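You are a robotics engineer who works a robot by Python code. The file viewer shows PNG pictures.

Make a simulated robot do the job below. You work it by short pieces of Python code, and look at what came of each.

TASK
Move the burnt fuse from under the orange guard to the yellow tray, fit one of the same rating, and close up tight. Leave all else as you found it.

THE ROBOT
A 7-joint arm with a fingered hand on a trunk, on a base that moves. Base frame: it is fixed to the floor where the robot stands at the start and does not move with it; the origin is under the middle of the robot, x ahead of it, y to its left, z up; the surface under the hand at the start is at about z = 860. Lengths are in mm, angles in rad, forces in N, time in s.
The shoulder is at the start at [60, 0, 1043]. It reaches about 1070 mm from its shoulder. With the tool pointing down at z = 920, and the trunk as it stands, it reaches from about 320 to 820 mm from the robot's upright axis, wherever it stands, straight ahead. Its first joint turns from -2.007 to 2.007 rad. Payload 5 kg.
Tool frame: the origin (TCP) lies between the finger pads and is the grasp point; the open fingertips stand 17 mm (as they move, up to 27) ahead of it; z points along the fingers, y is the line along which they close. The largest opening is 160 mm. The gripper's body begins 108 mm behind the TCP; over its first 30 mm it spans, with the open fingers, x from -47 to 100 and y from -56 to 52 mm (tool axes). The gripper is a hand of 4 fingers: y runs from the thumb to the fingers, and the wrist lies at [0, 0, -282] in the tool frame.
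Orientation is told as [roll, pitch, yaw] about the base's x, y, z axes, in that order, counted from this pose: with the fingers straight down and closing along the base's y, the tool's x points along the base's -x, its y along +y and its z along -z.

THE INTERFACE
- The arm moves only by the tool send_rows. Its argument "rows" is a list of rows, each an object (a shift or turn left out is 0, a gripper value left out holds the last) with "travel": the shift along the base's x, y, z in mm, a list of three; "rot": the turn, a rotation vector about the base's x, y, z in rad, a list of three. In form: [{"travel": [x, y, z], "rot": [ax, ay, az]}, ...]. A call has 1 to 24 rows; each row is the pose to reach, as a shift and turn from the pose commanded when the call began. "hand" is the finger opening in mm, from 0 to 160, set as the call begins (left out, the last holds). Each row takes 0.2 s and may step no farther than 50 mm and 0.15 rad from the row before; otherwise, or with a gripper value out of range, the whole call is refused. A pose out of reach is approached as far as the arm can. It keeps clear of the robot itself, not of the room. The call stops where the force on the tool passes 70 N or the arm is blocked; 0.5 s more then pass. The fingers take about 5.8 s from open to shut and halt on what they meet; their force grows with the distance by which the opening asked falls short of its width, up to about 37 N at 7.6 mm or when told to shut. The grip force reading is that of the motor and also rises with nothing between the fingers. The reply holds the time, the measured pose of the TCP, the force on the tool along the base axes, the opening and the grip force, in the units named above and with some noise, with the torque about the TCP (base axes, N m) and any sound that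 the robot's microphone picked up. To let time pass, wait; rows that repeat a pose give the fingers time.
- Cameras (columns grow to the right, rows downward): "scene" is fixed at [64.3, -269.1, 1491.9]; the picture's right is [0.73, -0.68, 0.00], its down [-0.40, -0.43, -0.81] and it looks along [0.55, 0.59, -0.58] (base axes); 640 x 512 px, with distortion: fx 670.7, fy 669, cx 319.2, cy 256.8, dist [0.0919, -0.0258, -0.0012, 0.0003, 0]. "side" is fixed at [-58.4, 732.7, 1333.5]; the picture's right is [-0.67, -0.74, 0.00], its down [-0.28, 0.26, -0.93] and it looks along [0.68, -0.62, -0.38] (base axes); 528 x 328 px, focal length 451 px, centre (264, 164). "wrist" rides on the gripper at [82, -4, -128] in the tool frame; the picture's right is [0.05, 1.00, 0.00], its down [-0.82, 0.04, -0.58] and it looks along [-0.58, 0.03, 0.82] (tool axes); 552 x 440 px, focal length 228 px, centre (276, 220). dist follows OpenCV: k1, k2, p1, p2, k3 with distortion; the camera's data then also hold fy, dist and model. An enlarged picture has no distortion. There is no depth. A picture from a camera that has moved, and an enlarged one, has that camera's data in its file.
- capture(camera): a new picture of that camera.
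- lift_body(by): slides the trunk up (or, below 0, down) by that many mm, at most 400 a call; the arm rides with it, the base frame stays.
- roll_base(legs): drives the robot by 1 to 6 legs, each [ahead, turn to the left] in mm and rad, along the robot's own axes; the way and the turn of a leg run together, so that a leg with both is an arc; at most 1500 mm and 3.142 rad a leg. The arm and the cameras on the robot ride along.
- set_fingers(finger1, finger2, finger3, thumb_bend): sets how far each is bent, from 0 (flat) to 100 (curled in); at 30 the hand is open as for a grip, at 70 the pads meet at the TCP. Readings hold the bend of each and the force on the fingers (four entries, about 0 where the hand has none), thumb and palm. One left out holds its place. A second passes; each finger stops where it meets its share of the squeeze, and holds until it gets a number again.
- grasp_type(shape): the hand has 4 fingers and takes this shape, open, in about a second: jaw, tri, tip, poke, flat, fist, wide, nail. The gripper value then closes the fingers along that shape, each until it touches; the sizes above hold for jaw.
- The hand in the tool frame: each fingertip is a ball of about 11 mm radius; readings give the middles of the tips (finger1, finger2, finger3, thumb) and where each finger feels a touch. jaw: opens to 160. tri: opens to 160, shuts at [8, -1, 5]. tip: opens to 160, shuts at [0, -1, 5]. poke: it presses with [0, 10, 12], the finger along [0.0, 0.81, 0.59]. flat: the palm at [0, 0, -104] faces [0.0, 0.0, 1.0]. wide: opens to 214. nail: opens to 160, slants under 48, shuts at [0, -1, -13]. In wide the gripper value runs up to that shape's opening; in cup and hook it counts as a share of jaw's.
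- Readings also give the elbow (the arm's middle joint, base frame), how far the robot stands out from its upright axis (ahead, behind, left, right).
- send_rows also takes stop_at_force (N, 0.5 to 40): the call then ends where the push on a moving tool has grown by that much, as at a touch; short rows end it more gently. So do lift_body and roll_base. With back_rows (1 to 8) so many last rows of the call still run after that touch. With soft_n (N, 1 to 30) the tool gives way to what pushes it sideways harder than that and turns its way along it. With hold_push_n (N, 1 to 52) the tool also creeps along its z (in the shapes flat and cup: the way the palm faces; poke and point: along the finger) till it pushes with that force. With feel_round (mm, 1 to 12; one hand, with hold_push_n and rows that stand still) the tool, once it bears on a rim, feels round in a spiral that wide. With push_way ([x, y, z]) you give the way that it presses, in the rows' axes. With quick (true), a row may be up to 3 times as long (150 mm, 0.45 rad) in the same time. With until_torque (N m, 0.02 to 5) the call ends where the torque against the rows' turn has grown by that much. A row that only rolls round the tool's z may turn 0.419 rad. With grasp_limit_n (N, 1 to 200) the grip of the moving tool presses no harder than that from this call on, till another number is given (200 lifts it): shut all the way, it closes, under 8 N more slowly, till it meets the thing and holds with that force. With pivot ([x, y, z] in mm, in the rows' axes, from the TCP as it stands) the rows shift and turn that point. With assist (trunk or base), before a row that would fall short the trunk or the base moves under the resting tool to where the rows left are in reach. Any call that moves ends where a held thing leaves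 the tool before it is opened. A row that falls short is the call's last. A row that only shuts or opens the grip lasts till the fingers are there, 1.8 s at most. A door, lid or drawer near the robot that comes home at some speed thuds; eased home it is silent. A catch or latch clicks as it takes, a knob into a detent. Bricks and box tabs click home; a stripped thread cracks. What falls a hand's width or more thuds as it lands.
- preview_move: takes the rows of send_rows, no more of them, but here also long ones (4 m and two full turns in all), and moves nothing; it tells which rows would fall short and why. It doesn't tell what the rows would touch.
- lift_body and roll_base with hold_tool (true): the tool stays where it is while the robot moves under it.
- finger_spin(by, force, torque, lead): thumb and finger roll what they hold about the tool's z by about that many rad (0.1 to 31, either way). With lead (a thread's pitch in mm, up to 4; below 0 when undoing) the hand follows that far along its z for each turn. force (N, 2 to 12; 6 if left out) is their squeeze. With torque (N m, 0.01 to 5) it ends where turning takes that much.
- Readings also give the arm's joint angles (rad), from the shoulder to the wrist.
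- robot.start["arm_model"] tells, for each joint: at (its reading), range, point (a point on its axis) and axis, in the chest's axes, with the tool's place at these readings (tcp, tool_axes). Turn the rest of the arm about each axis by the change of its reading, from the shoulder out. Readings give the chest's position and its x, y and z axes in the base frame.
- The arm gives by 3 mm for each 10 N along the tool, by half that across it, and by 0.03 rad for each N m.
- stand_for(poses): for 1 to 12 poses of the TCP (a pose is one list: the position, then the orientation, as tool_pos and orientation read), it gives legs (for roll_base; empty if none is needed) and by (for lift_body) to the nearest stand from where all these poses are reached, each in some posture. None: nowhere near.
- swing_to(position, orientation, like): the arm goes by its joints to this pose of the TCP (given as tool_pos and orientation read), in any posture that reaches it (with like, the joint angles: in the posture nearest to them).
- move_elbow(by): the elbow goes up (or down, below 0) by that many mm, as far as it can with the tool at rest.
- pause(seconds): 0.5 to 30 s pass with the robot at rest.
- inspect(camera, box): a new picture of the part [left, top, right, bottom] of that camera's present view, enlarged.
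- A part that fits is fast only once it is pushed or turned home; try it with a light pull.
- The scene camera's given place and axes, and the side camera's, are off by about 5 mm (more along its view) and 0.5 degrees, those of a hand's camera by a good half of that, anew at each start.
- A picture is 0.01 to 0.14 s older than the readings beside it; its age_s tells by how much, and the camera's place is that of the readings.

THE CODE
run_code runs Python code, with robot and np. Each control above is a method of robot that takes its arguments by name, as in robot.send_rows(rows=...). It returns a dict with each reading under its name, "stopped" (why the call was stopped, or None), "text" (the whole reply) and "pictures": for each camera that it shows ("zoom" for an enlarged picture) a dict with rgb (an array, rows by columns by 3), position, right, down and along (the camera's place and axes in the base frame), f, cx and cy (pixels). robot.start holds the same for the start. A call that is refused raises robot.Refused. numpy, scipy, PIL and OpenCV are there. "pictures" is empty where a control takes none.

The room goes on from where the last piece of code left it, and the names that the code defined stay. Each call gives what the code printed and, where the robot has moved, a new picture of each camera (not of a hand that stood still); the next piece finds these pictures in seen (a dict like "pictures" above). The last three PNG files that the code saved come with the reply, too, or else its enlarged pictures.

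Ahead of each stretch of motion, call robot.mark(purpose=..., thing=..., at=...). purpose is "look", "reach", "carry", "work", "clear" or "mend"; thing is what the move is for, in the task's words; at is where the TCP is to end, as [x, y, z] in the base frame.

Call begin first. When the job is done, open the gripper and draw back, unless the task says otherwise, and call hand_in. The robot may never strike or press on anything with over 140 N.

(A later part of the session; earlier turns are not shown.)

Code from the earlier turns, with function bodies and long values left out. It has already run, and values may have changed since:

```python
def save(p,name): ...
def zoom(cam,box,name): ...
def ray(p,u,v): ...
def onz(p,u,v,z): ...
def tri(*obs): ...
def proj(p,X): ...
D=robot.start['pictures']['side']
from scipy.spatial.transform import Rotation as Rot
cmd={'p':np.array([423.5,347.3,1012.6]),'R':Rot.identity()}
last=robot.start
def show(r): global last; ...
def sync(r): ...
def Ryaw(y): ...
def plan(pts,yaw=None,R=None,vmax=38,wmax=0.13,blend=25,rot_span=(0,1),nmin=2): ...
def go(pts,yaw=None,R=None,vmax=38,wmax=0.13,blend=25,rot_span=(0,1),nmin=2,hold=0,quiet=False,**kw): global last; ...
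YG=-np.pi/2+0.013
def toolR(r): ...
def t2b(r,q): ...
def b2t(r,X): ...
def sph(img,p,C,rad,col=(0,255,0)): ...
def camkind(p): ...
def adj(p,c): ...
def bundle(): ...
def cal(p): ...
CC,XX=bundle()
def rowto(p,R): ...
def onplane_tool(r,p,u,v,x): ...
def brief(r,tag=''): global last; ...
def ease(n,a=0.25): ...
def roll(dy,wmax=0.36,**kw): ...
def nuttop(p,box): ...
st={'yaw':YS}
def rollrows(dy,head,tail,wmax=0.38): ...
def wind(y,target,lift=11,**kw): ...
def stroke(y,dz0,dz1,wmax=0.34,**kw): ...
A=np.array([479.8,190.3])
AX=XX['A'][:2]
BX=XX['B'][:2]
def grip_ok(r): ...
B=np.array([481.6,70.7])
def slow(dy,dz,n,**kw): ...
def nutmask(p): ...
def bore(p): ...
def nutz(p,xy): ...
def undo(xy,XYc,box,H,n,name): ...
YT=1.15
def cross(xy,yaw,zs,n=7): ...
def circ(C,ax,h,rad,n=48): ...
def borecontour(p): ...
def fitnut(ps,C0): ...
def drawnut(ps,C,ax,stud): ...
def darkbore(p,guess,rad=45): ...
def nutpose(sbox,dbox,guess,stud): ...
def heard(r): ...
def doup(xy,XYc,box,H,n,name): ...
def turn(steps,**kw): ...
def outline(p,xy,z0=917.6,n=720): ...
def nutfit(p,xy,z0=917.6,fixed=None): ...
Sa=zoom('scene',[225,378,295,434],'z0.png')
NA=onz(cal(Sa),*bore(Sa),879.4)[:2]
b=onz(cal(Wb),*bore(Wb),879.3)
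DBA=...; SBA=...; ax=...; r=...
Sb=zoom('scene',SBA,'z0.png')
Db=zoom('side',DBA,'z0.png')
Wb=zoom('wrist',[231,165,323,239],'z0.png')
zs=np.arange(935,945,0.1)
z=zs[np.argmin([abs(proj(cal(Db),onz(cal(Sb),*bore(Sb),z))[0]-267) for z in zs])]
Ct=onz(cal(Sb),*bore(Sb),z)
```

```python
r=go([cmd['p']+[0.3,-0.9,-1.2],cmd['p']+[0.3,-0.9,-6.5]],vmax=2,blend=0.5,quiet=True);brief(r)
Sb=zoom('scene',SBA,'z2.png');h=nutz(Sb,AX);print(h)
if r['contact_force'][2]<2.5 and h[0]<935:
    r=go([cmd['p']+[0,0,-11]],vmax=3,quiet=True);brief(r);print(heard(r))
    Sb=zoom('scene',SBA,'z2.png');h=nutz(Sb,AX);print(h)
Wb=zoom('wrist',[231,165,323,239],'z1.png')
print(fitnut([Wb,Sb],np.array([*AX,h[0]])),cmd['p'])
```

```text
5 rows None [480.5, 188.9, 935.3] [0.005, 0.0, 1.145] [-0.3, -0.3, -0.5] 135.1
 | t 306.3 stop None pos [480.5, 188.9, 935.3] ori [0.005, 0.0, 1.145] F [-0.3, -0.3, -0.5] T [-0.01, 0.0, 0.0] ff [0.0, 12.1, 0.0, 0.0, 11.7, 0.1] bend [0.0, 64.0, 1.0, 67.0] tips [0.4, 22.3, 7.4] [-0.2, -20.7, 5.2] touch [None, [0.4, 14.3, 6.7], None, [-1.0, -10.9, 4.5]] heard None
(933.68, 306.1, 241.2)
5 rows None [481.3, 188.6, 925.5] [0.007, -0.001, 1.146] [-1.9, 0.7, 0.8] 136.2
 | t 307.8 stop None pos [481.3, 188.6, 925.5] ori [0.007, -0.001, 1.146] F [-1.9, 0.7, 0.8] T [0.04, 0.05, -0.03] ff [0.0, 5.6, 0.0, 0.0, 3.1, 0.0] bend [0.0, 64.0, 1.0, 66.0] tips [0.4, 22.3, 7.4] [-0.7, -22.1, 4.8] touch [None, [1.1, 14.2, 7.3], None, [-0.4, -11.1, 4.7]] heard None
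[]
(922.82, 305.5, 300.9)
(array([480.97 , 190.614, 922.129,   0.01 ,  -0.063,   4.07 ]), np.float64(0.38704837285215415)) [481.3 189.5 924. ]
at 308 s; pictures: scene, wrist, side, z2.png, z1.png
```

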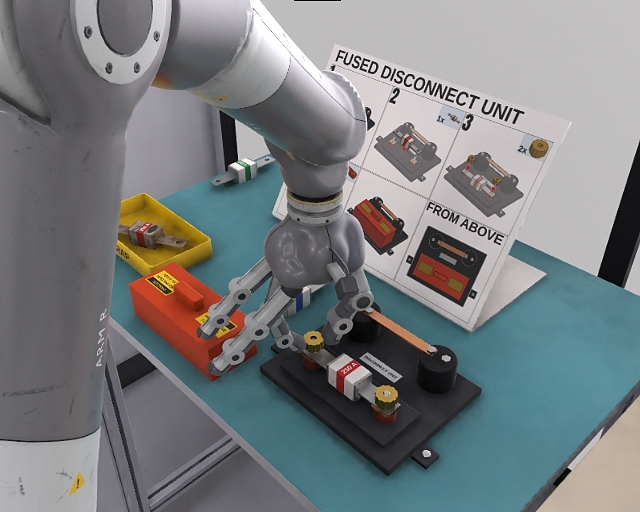

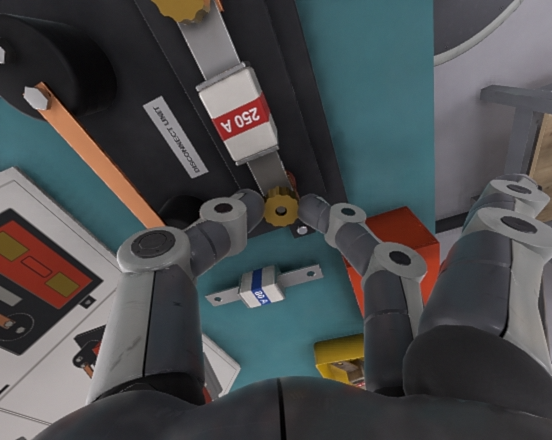

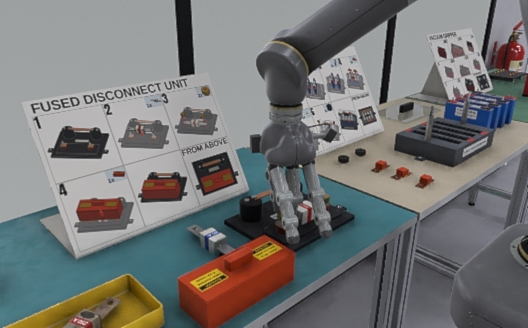

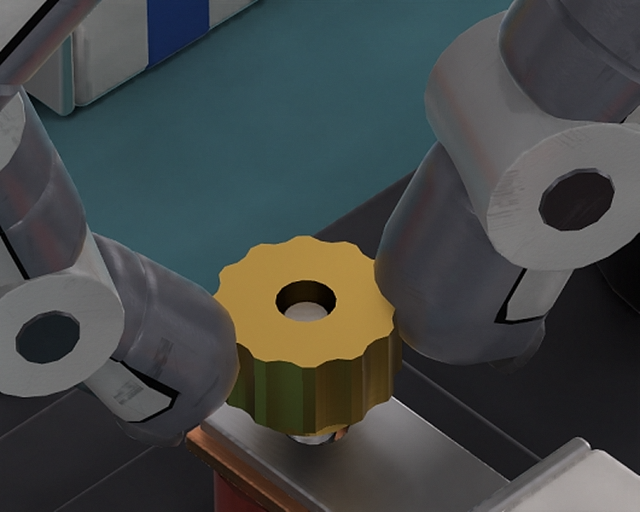

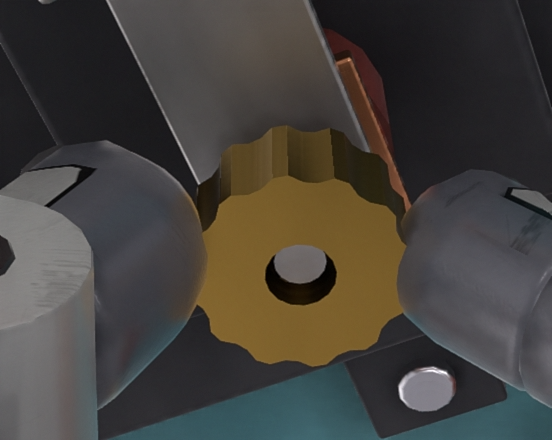

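```python
HA=[922.8];A=np.array([480.3,190.3]);SBA2=[278,315,348,371]
doup(A,AX,SBA2,HA,4,'second nut for the new fuse')
Sa=zoom('scene',[288,328,343,372],'z1.png');print(nutfit(Sa,AX,918.5))
```

```text
grip | t 309.1 stop None pos [481.7, 188.3, 925.8] ori [0.002, -0.001, 1.145] F [-1.8, 0.8, 1.0] T [0.0, 0.04, 0.01] ff [0.0, 4.9, 0.1, 0.0, 3.1, 0.0] bend [0.0, 63.0, 1.0, 67.0] tips [-0.3, 23.3, 8.3] [0.5, -21.5, 4.8] touch [None, [1.0, 14.8, 7.8], None, [-1.2, -11.2, 4.9]] heard None
stroke | t 313.6 stop None pos [483.0, 188.2, 924.6] ori [0.004, -0.001, 1.924] F [2.5, 0.9, 1.3] T [0.01, -0.05, 0.02] ff [0.0, 1.0, 0.1, 0.0, 4.3, 0.0] bend [0.0, 63.0, 1.0, 64.0] tips [0.2, 24.0, 5.6] [-0.6, -20.6, 2.2] touch [None, [-1.8, 14.5, 6.3], None, [0.2, -10.8, 3.7]] heard None
[]
wind | t 319.0 stop None pos [480.2, 190.2, 924.2] ori [0.004, 0.001, 1.151] F [0.5, 0.8, 0.0] T [0.0, 0.0, -0.03] ff [0.0, 0.0, 0.0, 0.1, 0.1, 0.1] bend [0.0, 61.0, 1.0, 62.0] tips [-0.2, 29.3, 7.1] [0.2, -29.5, 4.1] touch None heard None
NUT (921.67, 324.0, 216.2) [-0.271, 0.227, 0.169, 1.997, -0.335, 1.08, -2.552]
grip | t 320.1 stop None pos [480.1, 188.9, 923.2] ori [0.003, 0.0, 1.15] F [2.2, -1.4, 1.3] T [0.01, 0.01, -0.02] ff [0.0, 10.8, 0.0, 0.0, 12.1, 0.0] bend [0.0, 64.0, 1.0, 67.0] tips [0.0, 20.7, 6.8] [-0.4, -22.0, 5.6] touch [None, [1.0, 13.6, 7.5], None, [-1.1, -12.8, 5.1]] heard None
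stroke | t 324.6 stop None pos [479.8, 191.0, 922.2] ori [0.006, -0.002, 1.925] F [0.5, 1.0, -0.8] T [0.01, -0.04, 0.01] ff [0.1, 7.2, 0.1, 0.0, 7.8, 0.1] bend [0.0, 65.0, 1.0, 66.0] tips [-0.1, 21.5, 6.1] [-0.4, -22.0, 5.6] touch [None, [0.0, 13.2, 6.1], None, [-0.7, -11.6, 4.3]] heard None
[]
wind | t 330.1 stop None pos [478.0, 189.6, 922.0] ori [0.009, 0.001, 1.147] F [-0.1, 0.7, 0.3] T [0.02, 0.0, 0.01] ff [0.0, 0.1, 0.0, 0.0, 0.0, 0.0] bend [0.0, 61.0, 1.0, 62.0] tips [0.4, 29.3, 6.0] [0.1, -29.4, 3.2] touch None heard None
NUT (920.74, 324.2, 221.4) [-0.295, 0.227, 0.14, 2.0, -0.323, 1.08, -2.557]
grip | t 331.3 stop None pos [479.0, 187.5, 922.2] ori [0.008, 0.0, 1.145] F [2.9, -2.3, 0.1] T [0.02, 0.03, 0.01] ff [0.0, 11.5, 0.0, 0.0, 14.7, 0.0] bend [0.0, 64.0, 1.0, 66.0] tips [-0.3, 22.4, 7.6] [-0.4, -20.6, 4.4] touch [None, [-1.9, 13.8, 7.1], None, [-1.8, -12.1, 5.4]] heard None
stroke | t 335.8 stop None pos [479.8, 190.4, 923.1] ori [0.009, -0.003, 1.929] F [-0.2, -0.4, 1.7] T [-0.04, -0.03, 0.03] ff [0.0, 9.3, 0.0, 0.0, 10.1, 0.0] bend [0.0, 64.0, 1.0, 64.0] tips [0.1, 21.2, 7.6] [0.2, -22.1, 3.5] touch [None, [-0.9, 14.0, 7.1], None, [0.8, -11.4, 3.5]] heard None
[]
wind | t 341.1 stop None pos [479.1, 189.4, 921.6] ori [0.006, 0.004, 1.148] F [0.4, -1.0, 0.0] T [0.0, -0.03, 0.02] ff [0.1, 0.0, 0.0, 0.0, 0.0, 0.0] bend [0.0, 61.0, 1.0, 61.0] tips [-0.3, 28.5, 6.5] [-0.8, -28.5, 4.1] touch None heard None
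NUT (919.64, 324.3, 227.4) [-0.342, 0.229, 0.089, 1.997, -0.314, 1.08, -2.569]
grip | t 342.3 stop None pos [481.1, 189.0, 922.3] ori [0.006, 0.002, 1.148] F [0.0, -0.2, 2.3] T [0.0, -0.03, -0.03] ff [0.0, 12.1, 0.1, 0.0, 12.9, 0.0] bend [0.0, 64.0, 1.0, 67.0] tips [0.2, 22.1, 7.9] [-0.1, -20.6, 5.6] touch [None, [1.6, 14.5, 7.7], None, [-1.6, -12.5, 5.3]] heard None
stroke | t 346.8 stop None pos [480.6, 190.2, 921.9] ori [0.004, 0.003, 1.922] F [0.4, 1.2, 0.2] T [-0.01, 0.04, 0.01] ff [0.0, 9.7, 0.1, 0.0, 10.4, 0.0] bend [0.0, 64.0, 1.0, 67.0] tips [0.0, 20.5, 8.7] [-0.8, -21.9, 4.8] touch [None, [-0.1, 12.8, 7.0], None, [0.2, -12.4, 4.8]] heard None
[]
wind | t 352.2 stop None pos [479.9, 188.9, 921.6] ori [0.008, 0.0, 1.152] F [-0.2, 0.8, 0.0] T [0.03, 0.0, -0.02] ff [0.0, 0.0, 0.0, 0.0, 0.1, 0.0] bend [0.0, 61.0, 1.0, 62.0] tips [-0.1, 29.2, 6.0] [0.8, -29.4, 3.5] touch None heard None
NUT (918.65, 324.2, 232.9) [-0.374, 0.229, 0.052, 1.998, -0.297, 1.077, -2.585]
[922.8, 921.67, 920.74, 919.64, 918.65]
{'z': np.float64(918.732), 'r': np.float64(12.57), 'lat': np.float64(0.09), 'ang': 12.1, 'n': 417, 'sd': np.float64(0.067)}
at 352 s; pictures: scene, wrist, side, z2.png, z3.png, z1.png
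```

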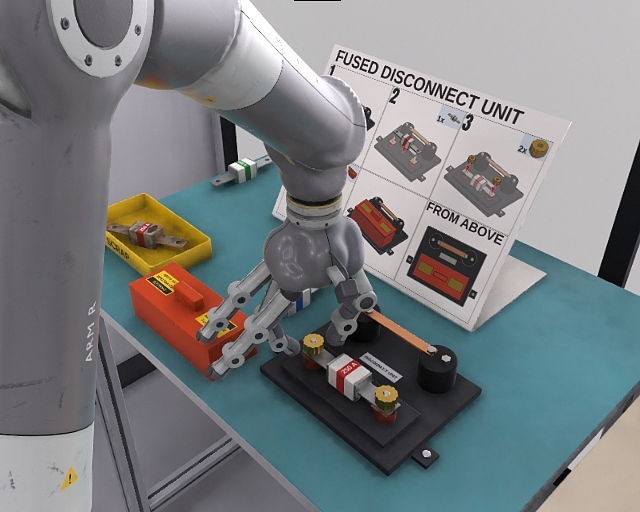

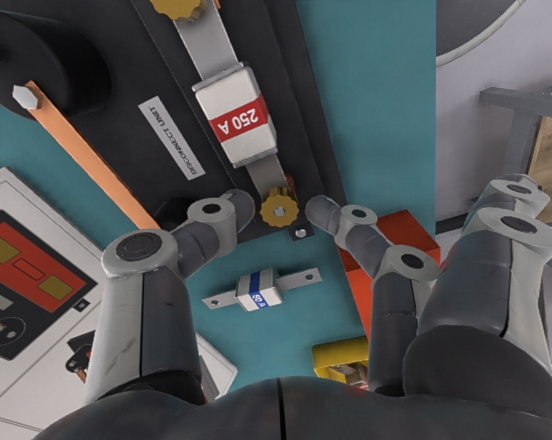

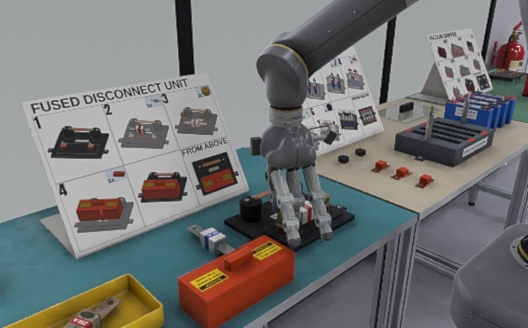

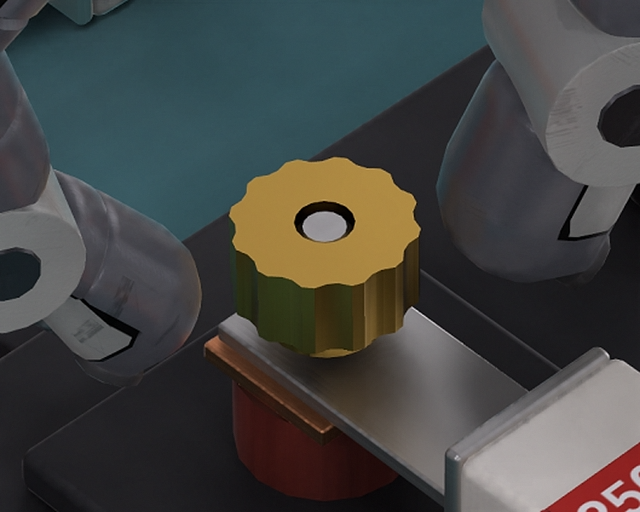

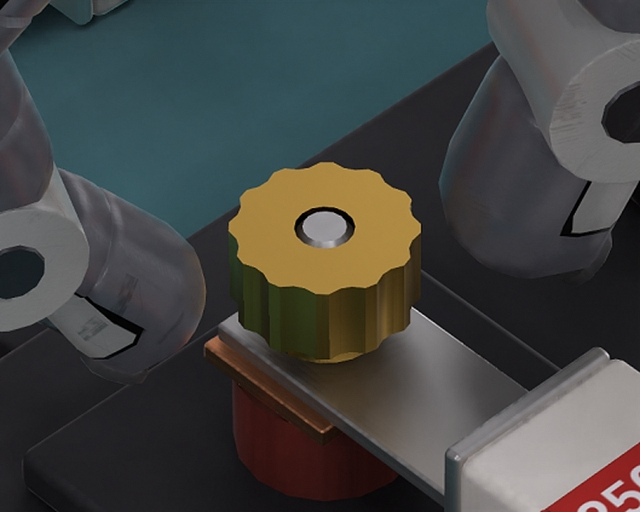

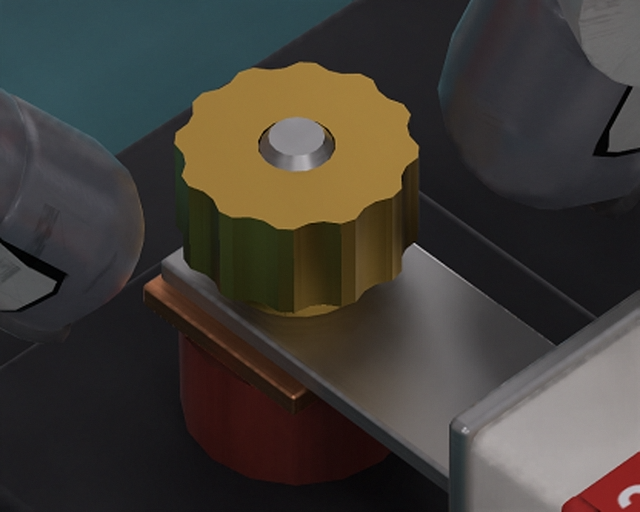

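```python
robot.mark(purpose='work',thing='second nut for the new fuse',at=[*A,920])
r=robot.set_fingers(finger2=66.7,thumb_bend=66.3); brief(r,'grip')
if grip_ok(r):
    r=turn([-0.08,-0.18]+[-0.31]*10+[-0.25,-0.2]+[-0.15]*7+[-0.12,-0.07],until_torque=0.25)
Sa=zoom('scene',[288,328,343,372],'z1.png')
try: print(nutfit(Sa,AX,917.8))
except Exception as e: print(e)
W2b=zoom('wrist',[231,172,323,246],'z2.png');Da=zoom('side',[268,203,302,224],'z3.png')
```

```text
grip | t 353.3 stop None pos [480.3, 188.7, 922.6] ori [0.009, -0.001, 1.148] F [1.1, -0.8, 1.8] T [0.02, 0.04, -0.03] ff [0.1, 11.8, 0.0, 0.1, 13.3, 0.0] bend [0.0, 64.0, 1.0, 67.0] tips [-0.1, 21.9, 8.1] [0.0, -21.9, 5.2] touch [None, [-0.4, 13.5, 7.6], None, [-1.0, -11.9, 4.6]] heard None
turn | t 358.3 stop None pos [479.7, 190.9, 921.9] ori [0.007, 0.001, 2.379] F [1.5, 2.4, -0.3] T [0.02, -0.01, 0.12] ff [0.1, 10.3, 0.0, 0.0, 12.8, 0.1] bend [0.0, 64.0, 1.0, 66.0] tips [-0.5, 22.0, 6.9] [0.0, -21.9, 5.2] touch [None, [-0.2, 13.1, 6.9], None, [0.1, -12.3, 4.6]] heard None
-3.9000000000000026 []
not enough values to unpack (expected 2, got 0)
at 358 s; pictures: scene, wrist, side, z1.png, z2.png, z3.png
```

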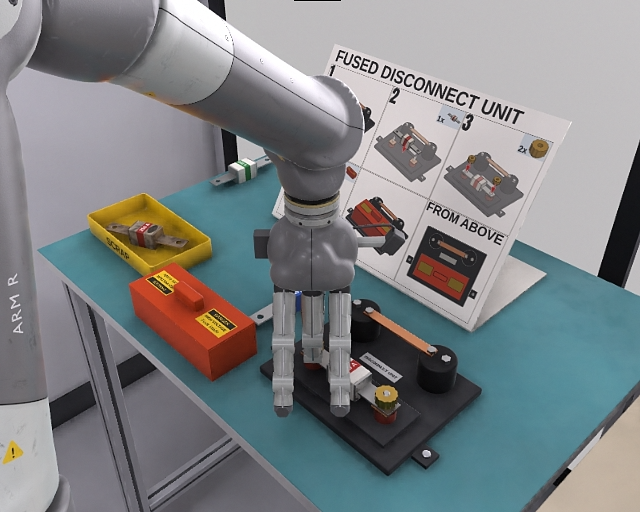

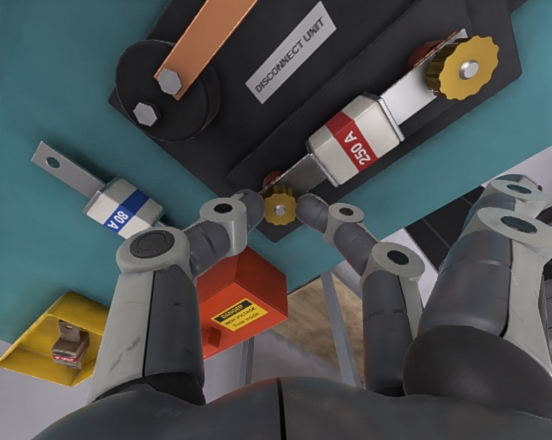

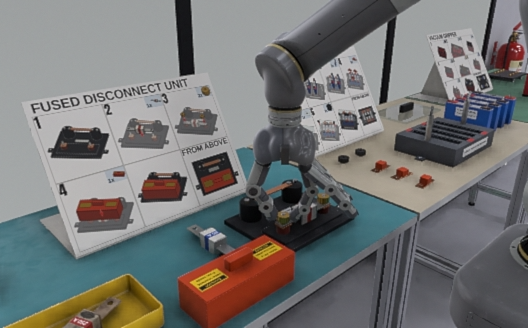

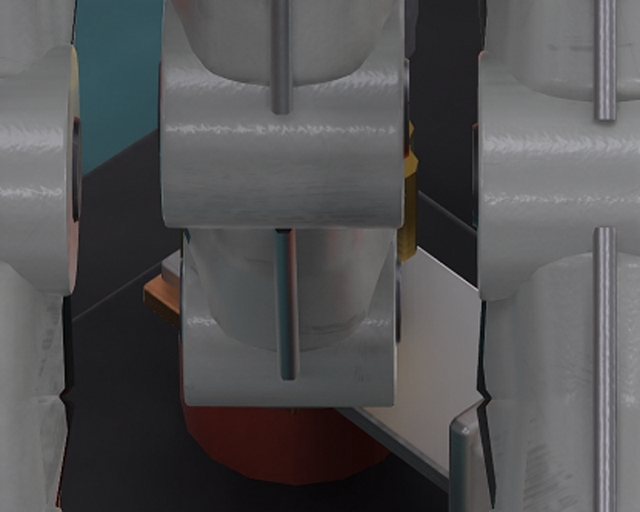

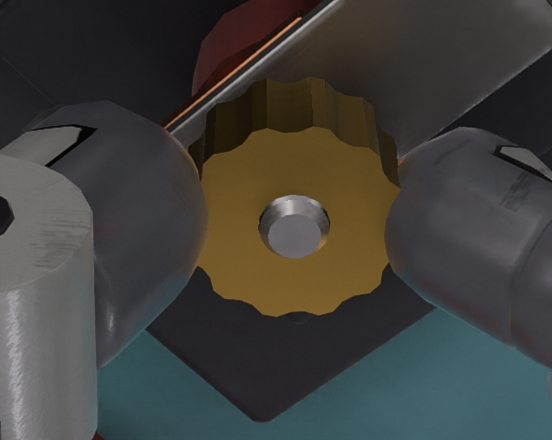

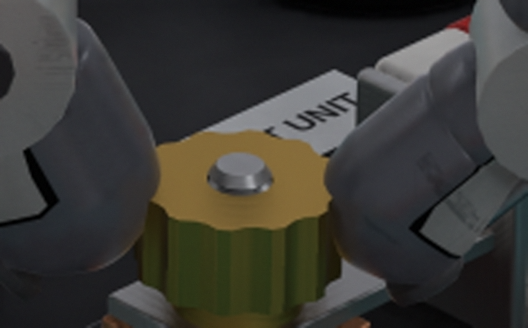

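```python
robot.mark(purpose='work',thing='second nut for the new fuse',at=[479.6,189.6,917.5])
r=robot.grasp_type(shape='tip');brief(r,'tip')
tgt=np.array([479.6,189.7,917.5]);d=(tgt-np.array(r['tool_pos']))*[0.7,0.7,1]
def shut(d=np.zeros(3),n=3):
    r=robot.send_rows(rows=([{'travel':(d*f).tolist()} for f in (0.3,0.7)] if np.any(d) else [])+[{'travel':d.tolist()}]*n,hand=0,grasp_limit_n=200)
    k=0
    while r['grip_force']<25 and not r['stopped'] and k<3:
        r=robot.send_rows(rows=[{'travel':[0,0,0]}]*max(2,min(24,int((r['width']-17)/5.5))),hand=0);k+=1
    brief(r,'shut');print(r['width'],r['grip_force'],k);return r
r=shut(d,n=16);cmd['p']=tgt
W1b=zoom('wrist',[231,172,323,246],'z1.png');Da=zoom('side',[268,203,302,224],'z3.png')
```

```text
tip | t 359.2 stop None pos [478.7, 189.4, 921.8] ori [0.007, 0.001, 2.379] F [-0.1, -0.2, -0.6] T [-0.03, -0.04, 0.01] ff [0.0, 0.1, 0.0, 0.1, 0.0, 0.0] bend [1.0, 31.0, 2.0, 32.0] tips [0.8, 88.5, 7.5] [0.1, -88.1, 5.7] touch None heard None
shut | t 365.3 stop None pos [481.5, 189.7, 916.3] ori [0.007, 0.001, 2.379] F [0.7, 0.5, 0.0] T [0.02, 0.0, 0.03] ff [0.1, 4.9, 0.0, 0.0, 5.7, 0.0] bend [2.0, 65.0, 2.0, 65.0] tips [-0.5, 21.7, 5.7] [0.7, -22.1, 3.6] touch [None, [0.1, 12.8, 6.2], None, [-0.1, -12.4, 4.2]] heard None
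22.2 37.2 1
at 365 s; pictures: scene, wrist, side, z1.png, z3.png
```

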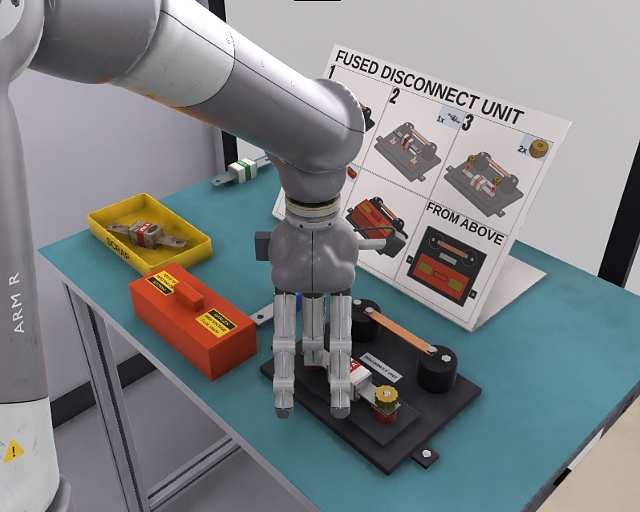

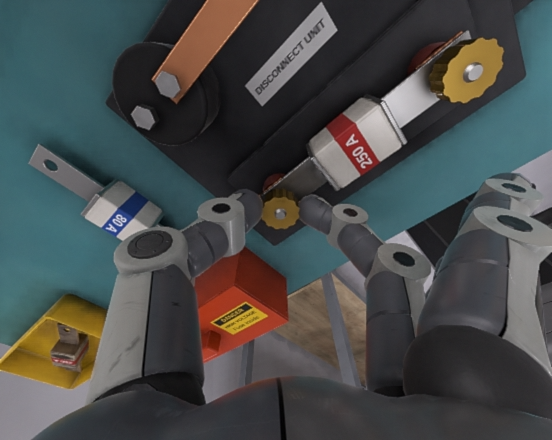

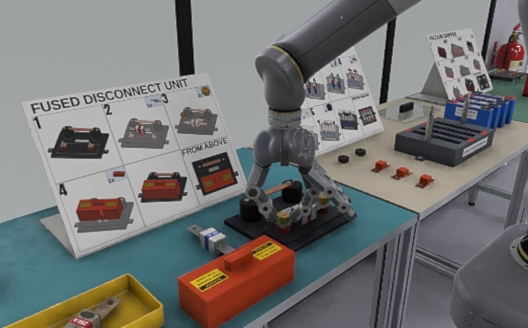

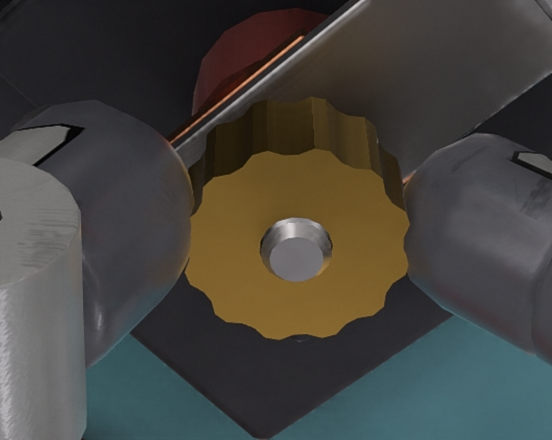

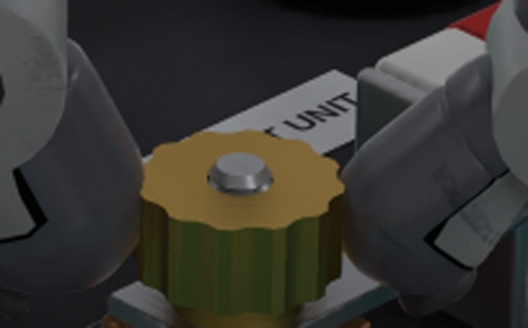

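```python
r=turn([0,0,0,-0.02]+[-0.035]*8,until_torque=0.3);print(r['width'],r['grip_force'],r['joint angles'])
W2b=zoom('wrist',[231,172,323,246],'z1.png');Da2=zoom('side',[268,203,302,224],'z3.png')
```

```text
turn | t 369.1 stop None pos [481.6, 189.5, 917.5] ori [0.006, 0.005, 2.085] F [2.4, 1.1, -0.4] T [-0.04, 0.0, 0.24] ff [0.0, 33.8, 0.0, 0.0, 36.3, 0.1] bend [27.0, 66.0, 26.0, 65.0] tips [0.0, 19.9, 4.2] [-0.7, -20.5, 2.9] touch [None, [-0.6, 13.4, 4.6], None, [1.7, -12.1, 3.2]] heard None
-4.200000000000003 []
21.5 37.1 [-1.121, 0.319, -0.799, 2.0, -0.021, 1.1, 2.51]
at 369 s; pictures: scene, wrist, side, z1.png, z3.png
```

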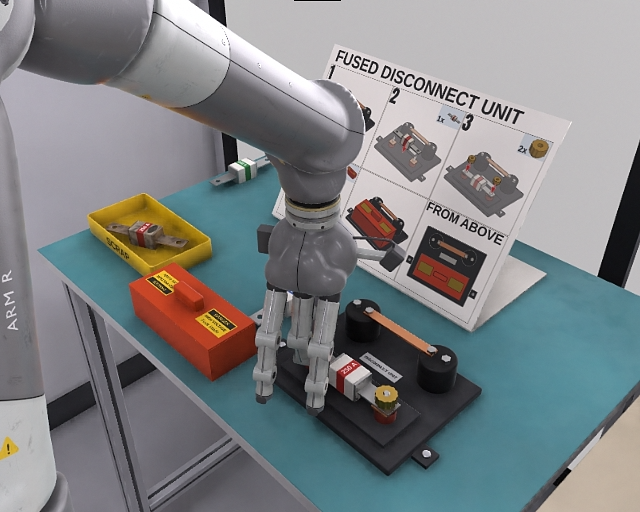

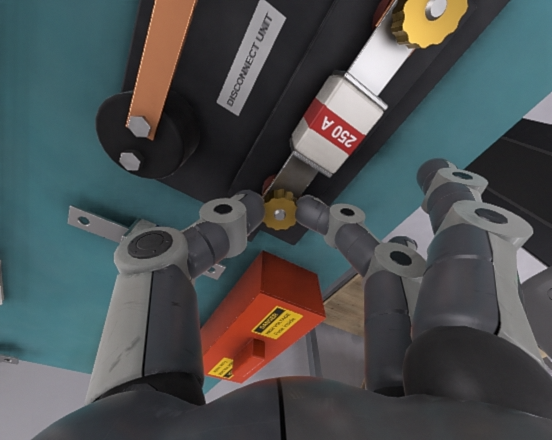

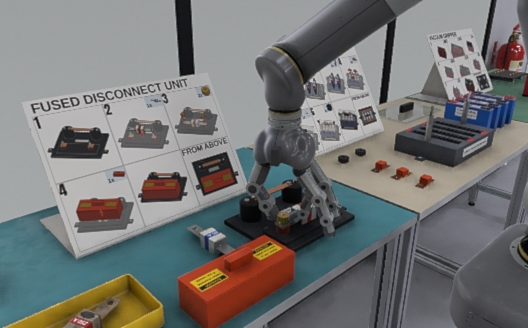

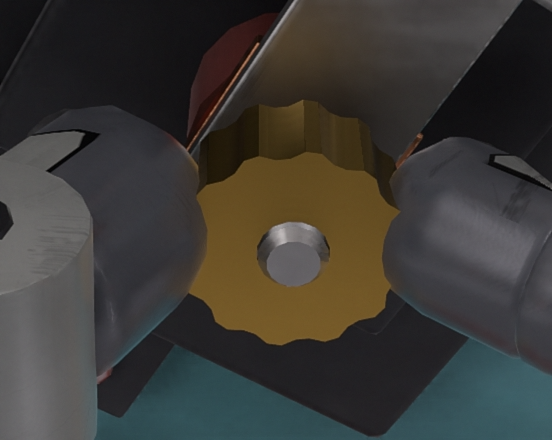

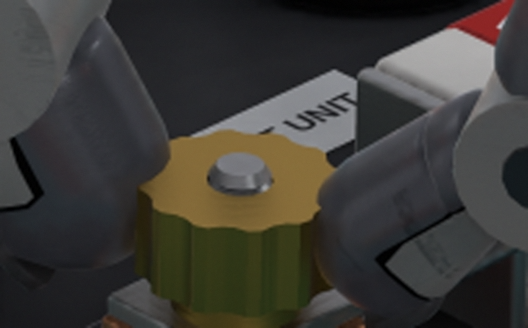

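```python
r=turn([-0.03]*5,until_torque=0.1);print(r['width'],r['grip_force'],r['joint angles'])
W2b=zoom('wrist',[231,172,323,246],'z1.png');Da3=zoom('side',[268,203,302,224],'z3.png')
```

```text
turn | t 370.4 stop None pos [481.7, 189.4, 917.4] ori [0.009, 0.004, 1.936] F [-0.2, -1.1, -0.5] T [-0.06, 0.06, 0.35] ff [0.0, 36.2, 0.0, 0.0, 35.5, 0.0] bend [27.0, 66.0, 26.0, 65.0] tips [0.0, 19.9, 4.2] [-0.7, -20.5, 2.9] touch [None, [-1.9, 14.2, 4.9], None, [1.5, -11.0, 2.7]] heard None
-4.350000000000003 []
21.5 37.4 [-1.143, 0.33, -0.829, 1.997, -0.005, 1.108, 2.639]
at 370 s; pictures: scene, wrist, side, z1.png, z3.png
```

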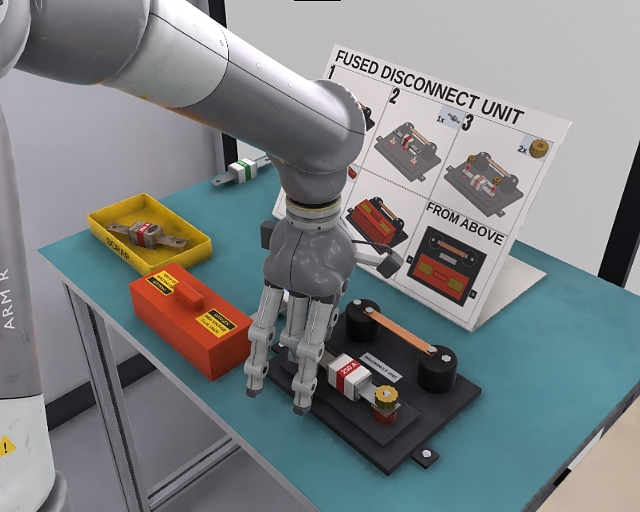

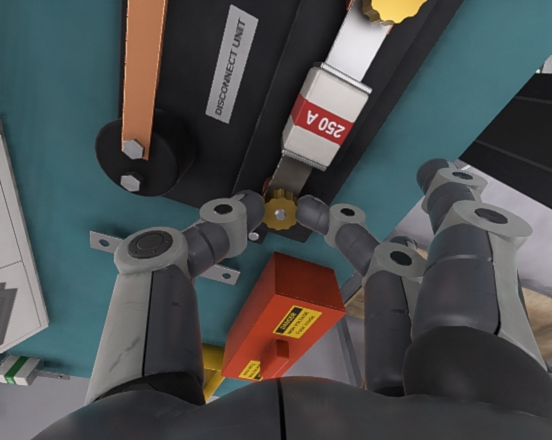

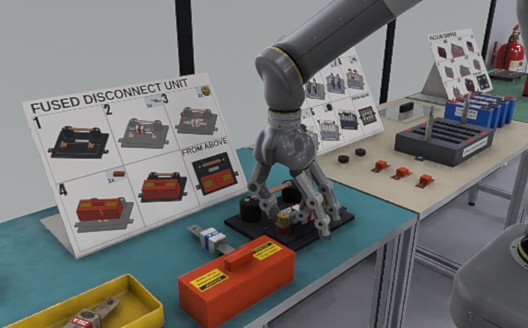

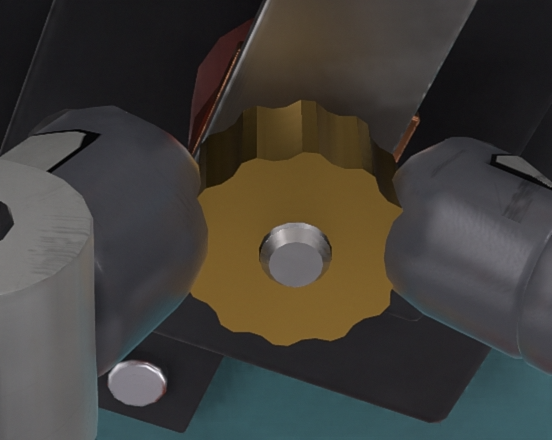

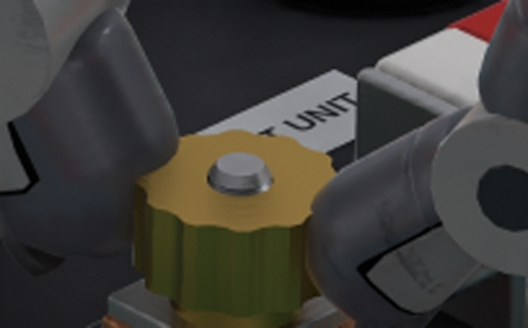

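```python
robot.mark(purpose='clear',thing='second nut for the new fuse',at=[479.6,189.7,945])
r=robot.send_rows(rows=[{'travel':[0,0,0]}],hand=37);brief(r,'open');print(r['width'])
cmd['p']=np.array([481.0,189.6,917.2])
robot.mark(purpose='reach',thing='first nut for the new fuse',at=[481.6,70.4,917.5])
if r['finger forces'][1]<1 and r['finger forces'][4]<1:
    r=go([[481,189.6,950],[481.6,70.4,950],[481.6,70.4,917.5]],yaw=-3.92,vmax=20,blend=14,rot_span=(0.15,0.8),quiet=True);st['yaw']=-3.92;brief(r)
Sa=zoom('scene',[288,328,343,372],'z2.png')
try: print(nutfit(Sa,AX,917.8))
except Exception as e: print(e)
W1b=zoom('wrist',[231,172,323,246],'z1.png');Db=zoom('side',[306,188,340,209],'z3.png')
```

```text
open | t 371.9 stop None pos [481.7, 189.7, 918.0] ori [0.004, 0.003, 1.928] F [0.0, -0.4, -0.5] T [0.0, -0.04, 0.0] ff [0.1, 0.0, 0.0, 0.0, 0.0, 0.1] bend [3.0, 61.0, 2.0, 61.0] tips [0.4, 28.6, 5.4] [0.1, -31.9, 3.4] touch None heard None
37.8
12 rows None [482.3, 70.8, 916.1] [0.006, -0.001, 2.362] [0.0, 0.4, 0.1] 37.8
 | t 374.6 stop None pos [482.3, 70.8, 916.1] ori [0.006, -0.001, 2.362] F [0.0, 0.4, 0.1] T [-0.02, -0.02, 0.02] ff [0.0, 0.0, 0.1, 0.0, 0.0, 0.0] bend [3.0, 61.0, 2.0, 61.0] tips [0.4, 28.6, 5.4] [0.1, -31.9, 3.4] touch None heard None
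{'z': np.float64(917.879), 'r': np.float64(12.57), 'lat': np.float64(0.12), 'ang': -12.4, 'n': 443, 'sd': np.float64(0.061)}
at 375 s; pictures: scene, wrist, side, z2.png, z1.png, z3.png
```

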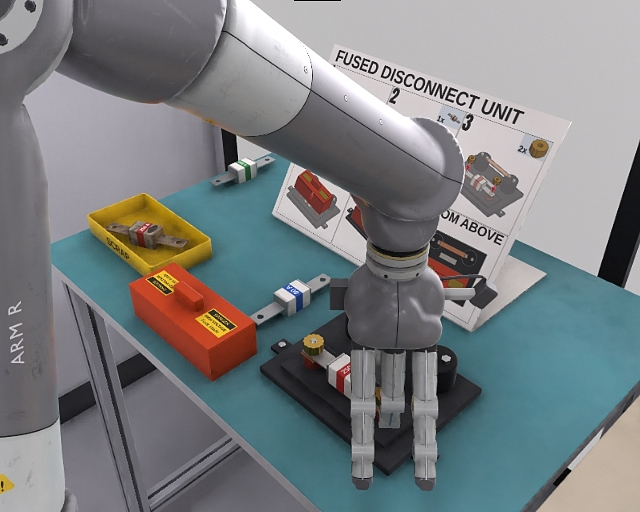

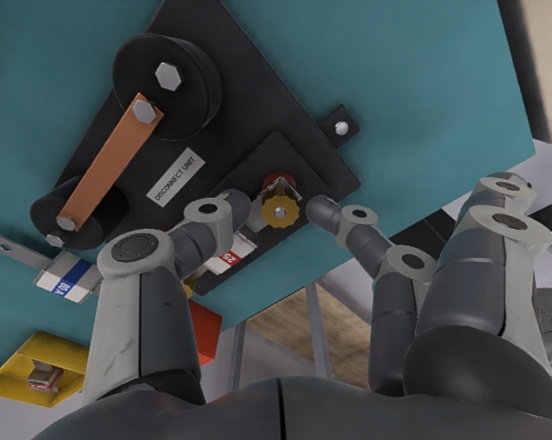

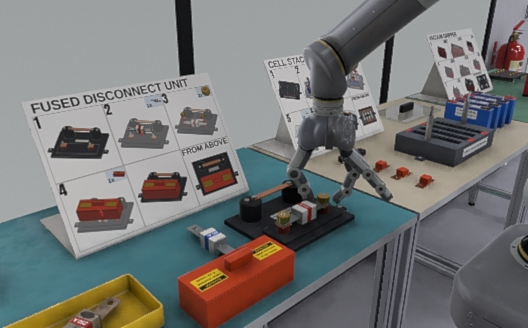

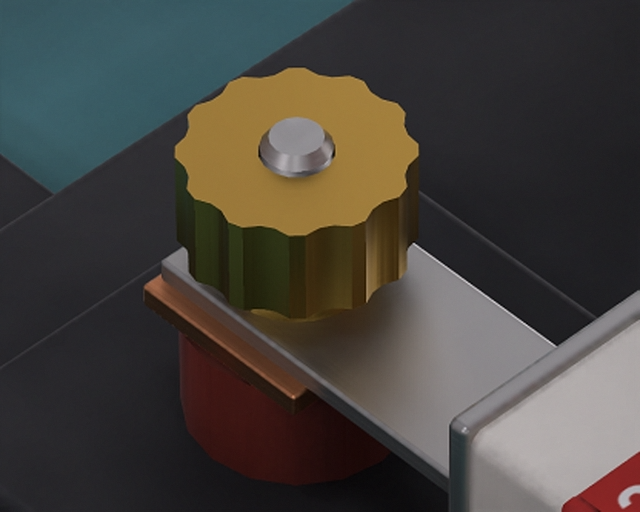

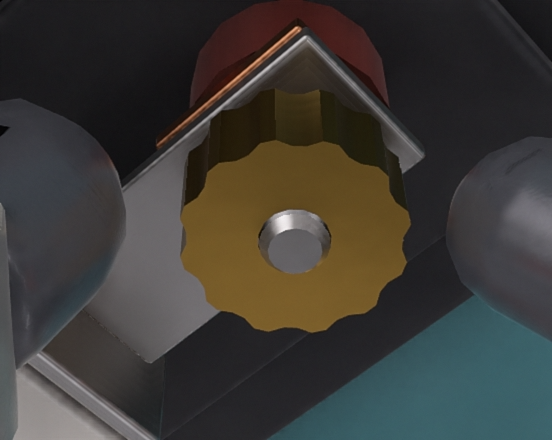

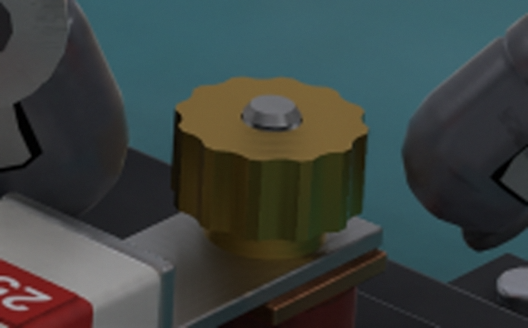

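```python
robot.mark(purpose='work',thing='first nut for the new fuse',at=[481.6,70.4,917.5])
r=robot.send_rows(rows=[{'travel':[0,0,0]}],hand=0);brief(r,'shut')
if np.linalg.norm(r['contact_force'])<12:
    r=turn(([0,0] if min(r['finger forces'][1],r['finger forces'][4])<20 else [])+[-0.02]+[-0.035]*12,until_torque=0.32);print(r['width'],r['grip_force'],r['joint angles'])
W2b=zoom('wrist',[231,172,323,246],'z1.png');Db=zoom('side',[306,188,340,209],'z3.png')
```

```text
shut | t 376.3 stop None pos [482.3, 70.8, 915.6] ori [0.009, 0.0, 2.359] F [0.0, 0.2, -0.6] T [-0.03, 0.05, -0.06] ff [0.0, 33.5, 0.0, 0.1, 33.6, 0.1] bend [15.0, 66.0, 14.0, 65.0] tips [0.3, 20.0, 5.4] [-0.1, -20.8, 2.8] touch [None, [0.6, 13.1, 3.6], None, [-0.7, -11.9, 3.5]] heard None
turn | t 381.3 stop stopped in row 13: the torque grew by the amount asked; the commanded pose is now the measured one pos [482.5, 71.2, 914.8] ori [0.011, 0.0, 1.958] F [0.9, 0.6, 0.4] T [-0.04, 0.04, 0.29] ff [0.0, 34.8, 0.0, 0.1, 35.8, 0.1] bend [18.0, 66.0, 22.0, 65.0] tips [0.3, 20.0, 5.4] [-0.1, -20.8, 2.8] touch [None, [-0.5, 12.6, 4.2], None, [1.7, -12.1, 3.2]] heard None
-4.325185307179586 []
21.3 37.4 [-1.011, 0.26, -0.935, 2.096, -0.028, 1.07, 2.395]
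at 381 s; pictures: scene, wrist, side, z1.png, z3.png
```

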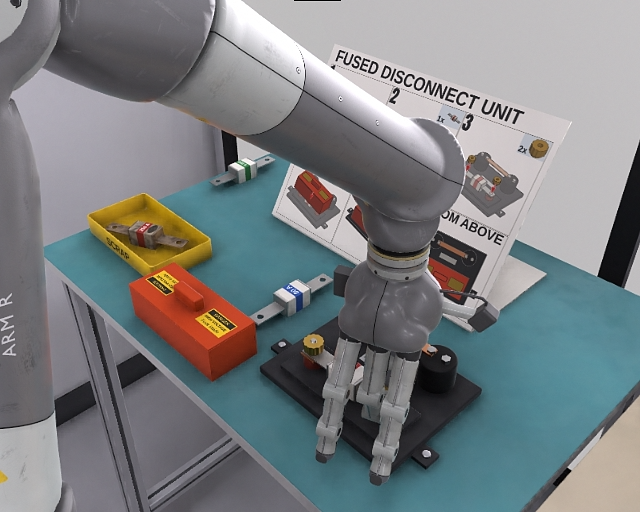

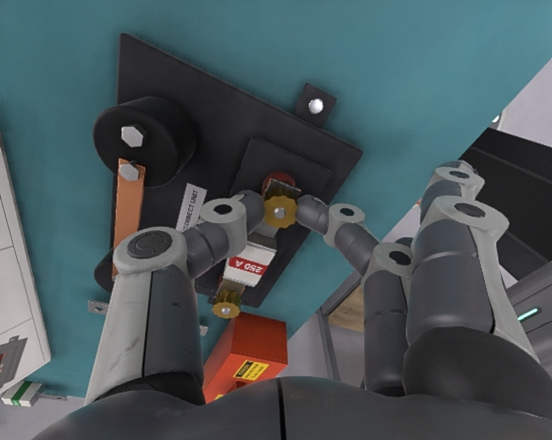

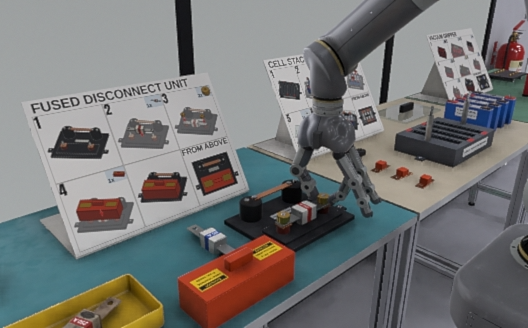

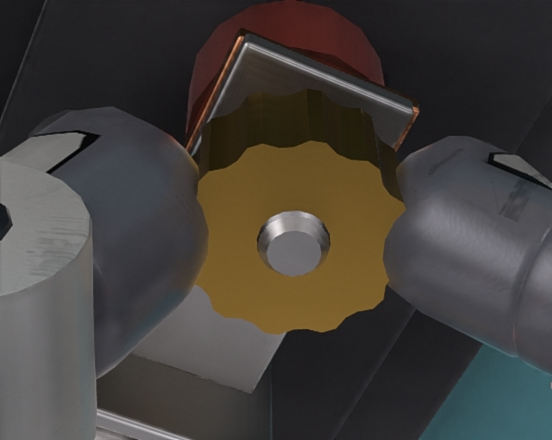

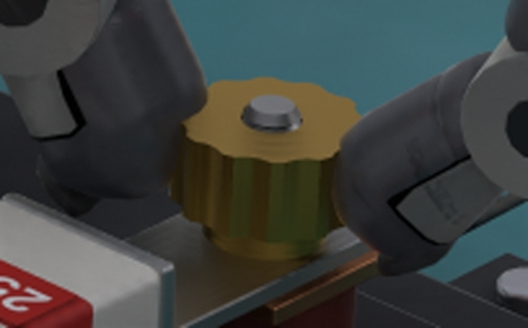

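```python
robot.mark(purpose='clear',thing='first nut for the new fuse',at=[482,71,960])
cmd['p']=np.array(last['tool_pos']);cmd['R']=Rot.from_euler('xyz',last['orientation'])
r=robot.send_rows(rows=[{'travel':[0,0,0]}],hand=37);brief(r,'open')
r=go([[482.5,71.2,962]],yaw=-4.3,vmax=22,quiet=True);st['yaw']=-4.3
robot.mark(purpose='reach',thing='orange guard',at=[412.3,357.5,905])
r=robot.grasp_type(shape='jaw')
p0=cmd['p'].copy();G=np.array([412.3,357.5]);n=21
w=np.ones(n);w[0]=w[-1]=0.35;w[1]=w[-2]=0.75;c=np.cumsum(w)/w.sum();e=np.r_[ease(n-1,0.35),1]
zz=np.interp(np.arange(n),[0,4,15,20],[965,985,985,955])
rows=[rowto([*(p0[:2]+(G-p0[:2])*e[i]),zz[i]],Ryaw(-4.3+(YG+4.3)*c[i])) for i in range(n)]+[rowto([*G,945],Ryaw(YG))]
r=robot.send_rows(rows=rows,hand=98);cmd['p']=np.array([*G,945.]);cmd['R']=Ryaw(YG);st['yaw']=YG;brief(r,'over guard');print(r['joint angles'])
Wg2=zoom('wrist',[130,0,520,320],'z1.png')
Sb=zoom('scene',[358,381,413,425],'z2.png');print(nutfit(Sb,BX))
Sx=zoom('scene',[285,320,430,436],'z3.png')
```

```text
open | t 382.8 stop None pos [482.5, 71.1, 914.7] ori [0.01, 0.0, 1.948] F [-0.9, 0.3, -0.2] T [0.01, -0.01, 0.01] ff [0.0, 0.0, 0.0, 0.0, 0.0, 0.0] bend [2.0, 61.0, 2.0, 60.0] tips [0.3, 28.9, 6.2] [0.6, -30.8, 3.8] touch None heard None
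3 rows None [481.0, 69.7, 965.8] [-0.005, -0.001, 1.974] [0.7, -0.7, -0.6] 38.3
over guard | t 389.9 stop None pos [411.5, 357.2, 947.2] ori [-0.006, -0.001, -1.568] F [0.0, 0.0, -0.3] T [-0.04, -0.01, 0.02] ff [0.0, 0.0, 0.0, 0.1, 0.1, 0.1] bend [46.0, 46.0, 46.0, 47.0] tips [-0.3, 58.9, 5.6] [0.0, -61.4, 3.8] touch None heard None
[-1.124, 0.305, -0.391, 1.84, -0.194, 1.204, 0.342]
{'z': np.float64(917.683), 'r': np.float64(12.55), 'lat': np.float64(0.1), 'ang': 14.9, 'n': 472, 'sd': np.float64(0.055)}
at 390 s; pictures: scene, wrist, side, z1.png, z2.png, z3.png
```

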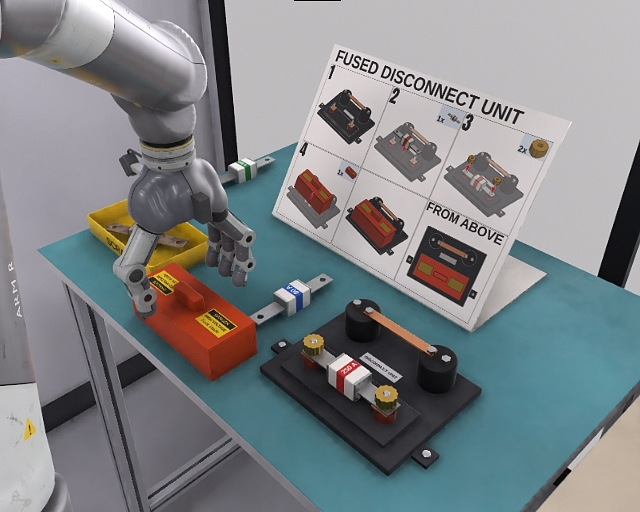

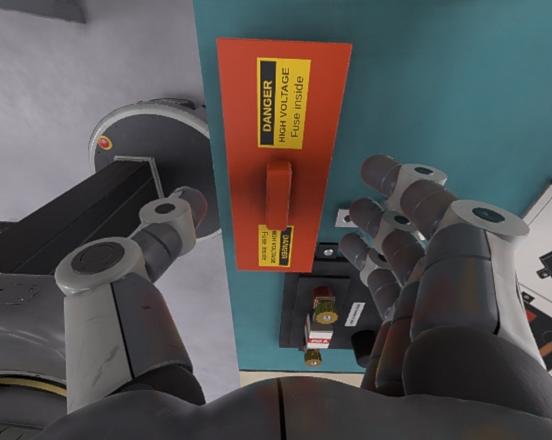

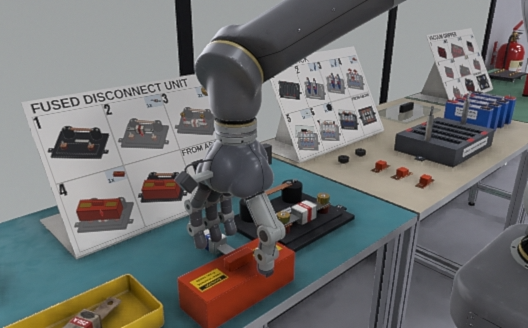

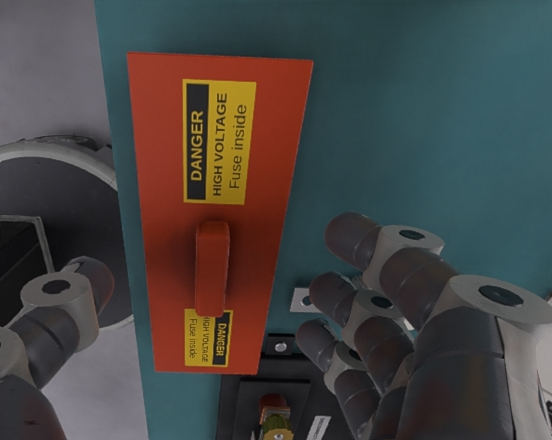

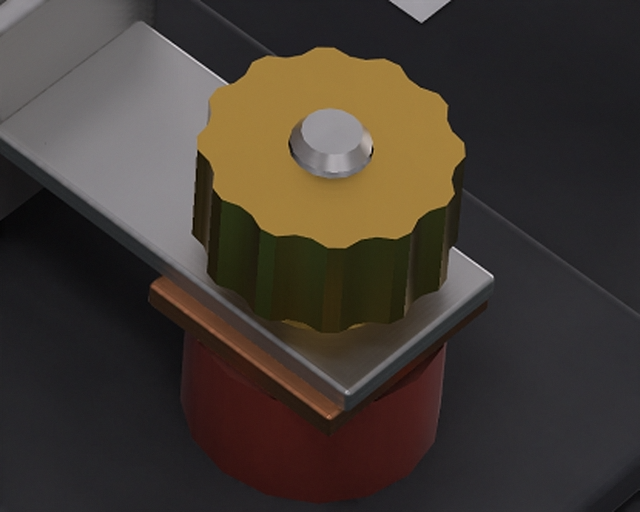

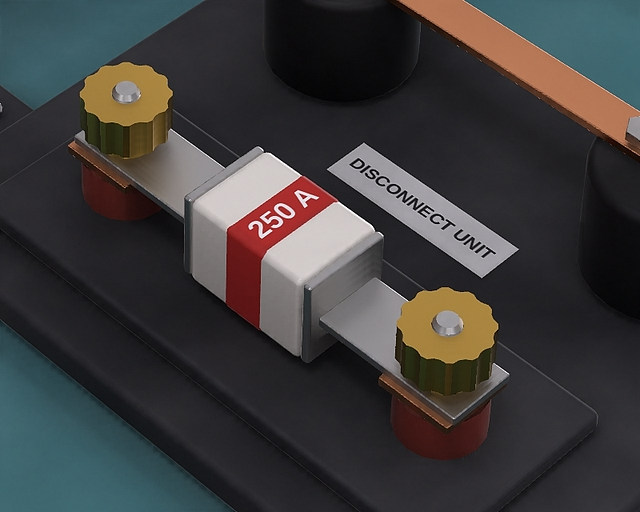

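```python
cmd['p']=np.array(last['tool_pos']);cmd['R']=Rot.from_euler('xyz',[-0.005,-0.001,-1.568])
r=go([[412.6,357.5,904.5]],yaw=-1.554,vmax=16,quiet=True)
r=robot.send_rows(rows=[{'travel':[0,0,0]}],hand=60,grasp_limit_n=30);brief(r,'grip');print(r['width'],r['grip_force'])
RG2=last
if min(r['finger forces'][1],r['finger forces'][4])>3:
    robot.mark(purpose='carry',thing='orange guard',at=[482.5,130.7,917])
    r=go([[412.6,357.5,995],[482.6,130.7,995],[482.6,130.7,970]],yaw=-1.556,vmax=32,blend=24,quiet=True);brief(r,'above')
Wg2=zoom('wrist',[130,0,520,320],'z1.png');Sg2=zoom('scene',[245,250,495,470],'z2.png');Dg2=zoom('side',[205,150,365,250],'z3.png')
```

```text
4 rows None [411.6, 356.6, 903.7] [0.0, 0.002, -1.548] [-0.6, 1.2, 0.2] 96.0
grip | t 392.4 stop None pos [411.9, 356.7, 903.5] ori [0.001, 0.004, -1.548] F [-0.1, 0.3, 0.9] T [0.0, -0.03, -0.01] ff [9.9, 9.8, 9.9, 0.0, 29.5, 0.0] bend [53.0, 53.0, 53.0, 53.0] tips [-1.0, 45.4, 5.1] [-0.5, -46.7, 4.3] touch [[30.1, 37.2, 7.1], [-0.1, 37.5, 6.8], [-30.6, 36.7, 5.5], [-0.3, -37.6, 3.8]] heard None
67.5 29.6
15 rows None [482.1, 128.4, 970.9] [0.002, -0.005, -1.556] [-0.4, -0.1, -0.9] 67.4
above | t 395.9 stop None pos [482.1, 128.4, 970.9] ori [0.002, -0.005, -1.556] F [-0.4, -0.1, -0.9] T [-0.03, 0.03, 0.01] ff [9.8, 10.0, 10.0, 0.0, 29.7, 0.0] bend [53.0, 53.0, 53.0, 53.0] tips [-1.0, 45.4, 5.1] [-0.5, -46.7, 4.3] touch [[30.5, 37.2, 7.3], [0.1, 36.6, 5.5], [-29.2, 37.2, 6.1], [0.1, -37.6, 4.2]] heard None
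at 396 s; pictures: scene, wrist, side, z1.png, z2.png, z3.png
```

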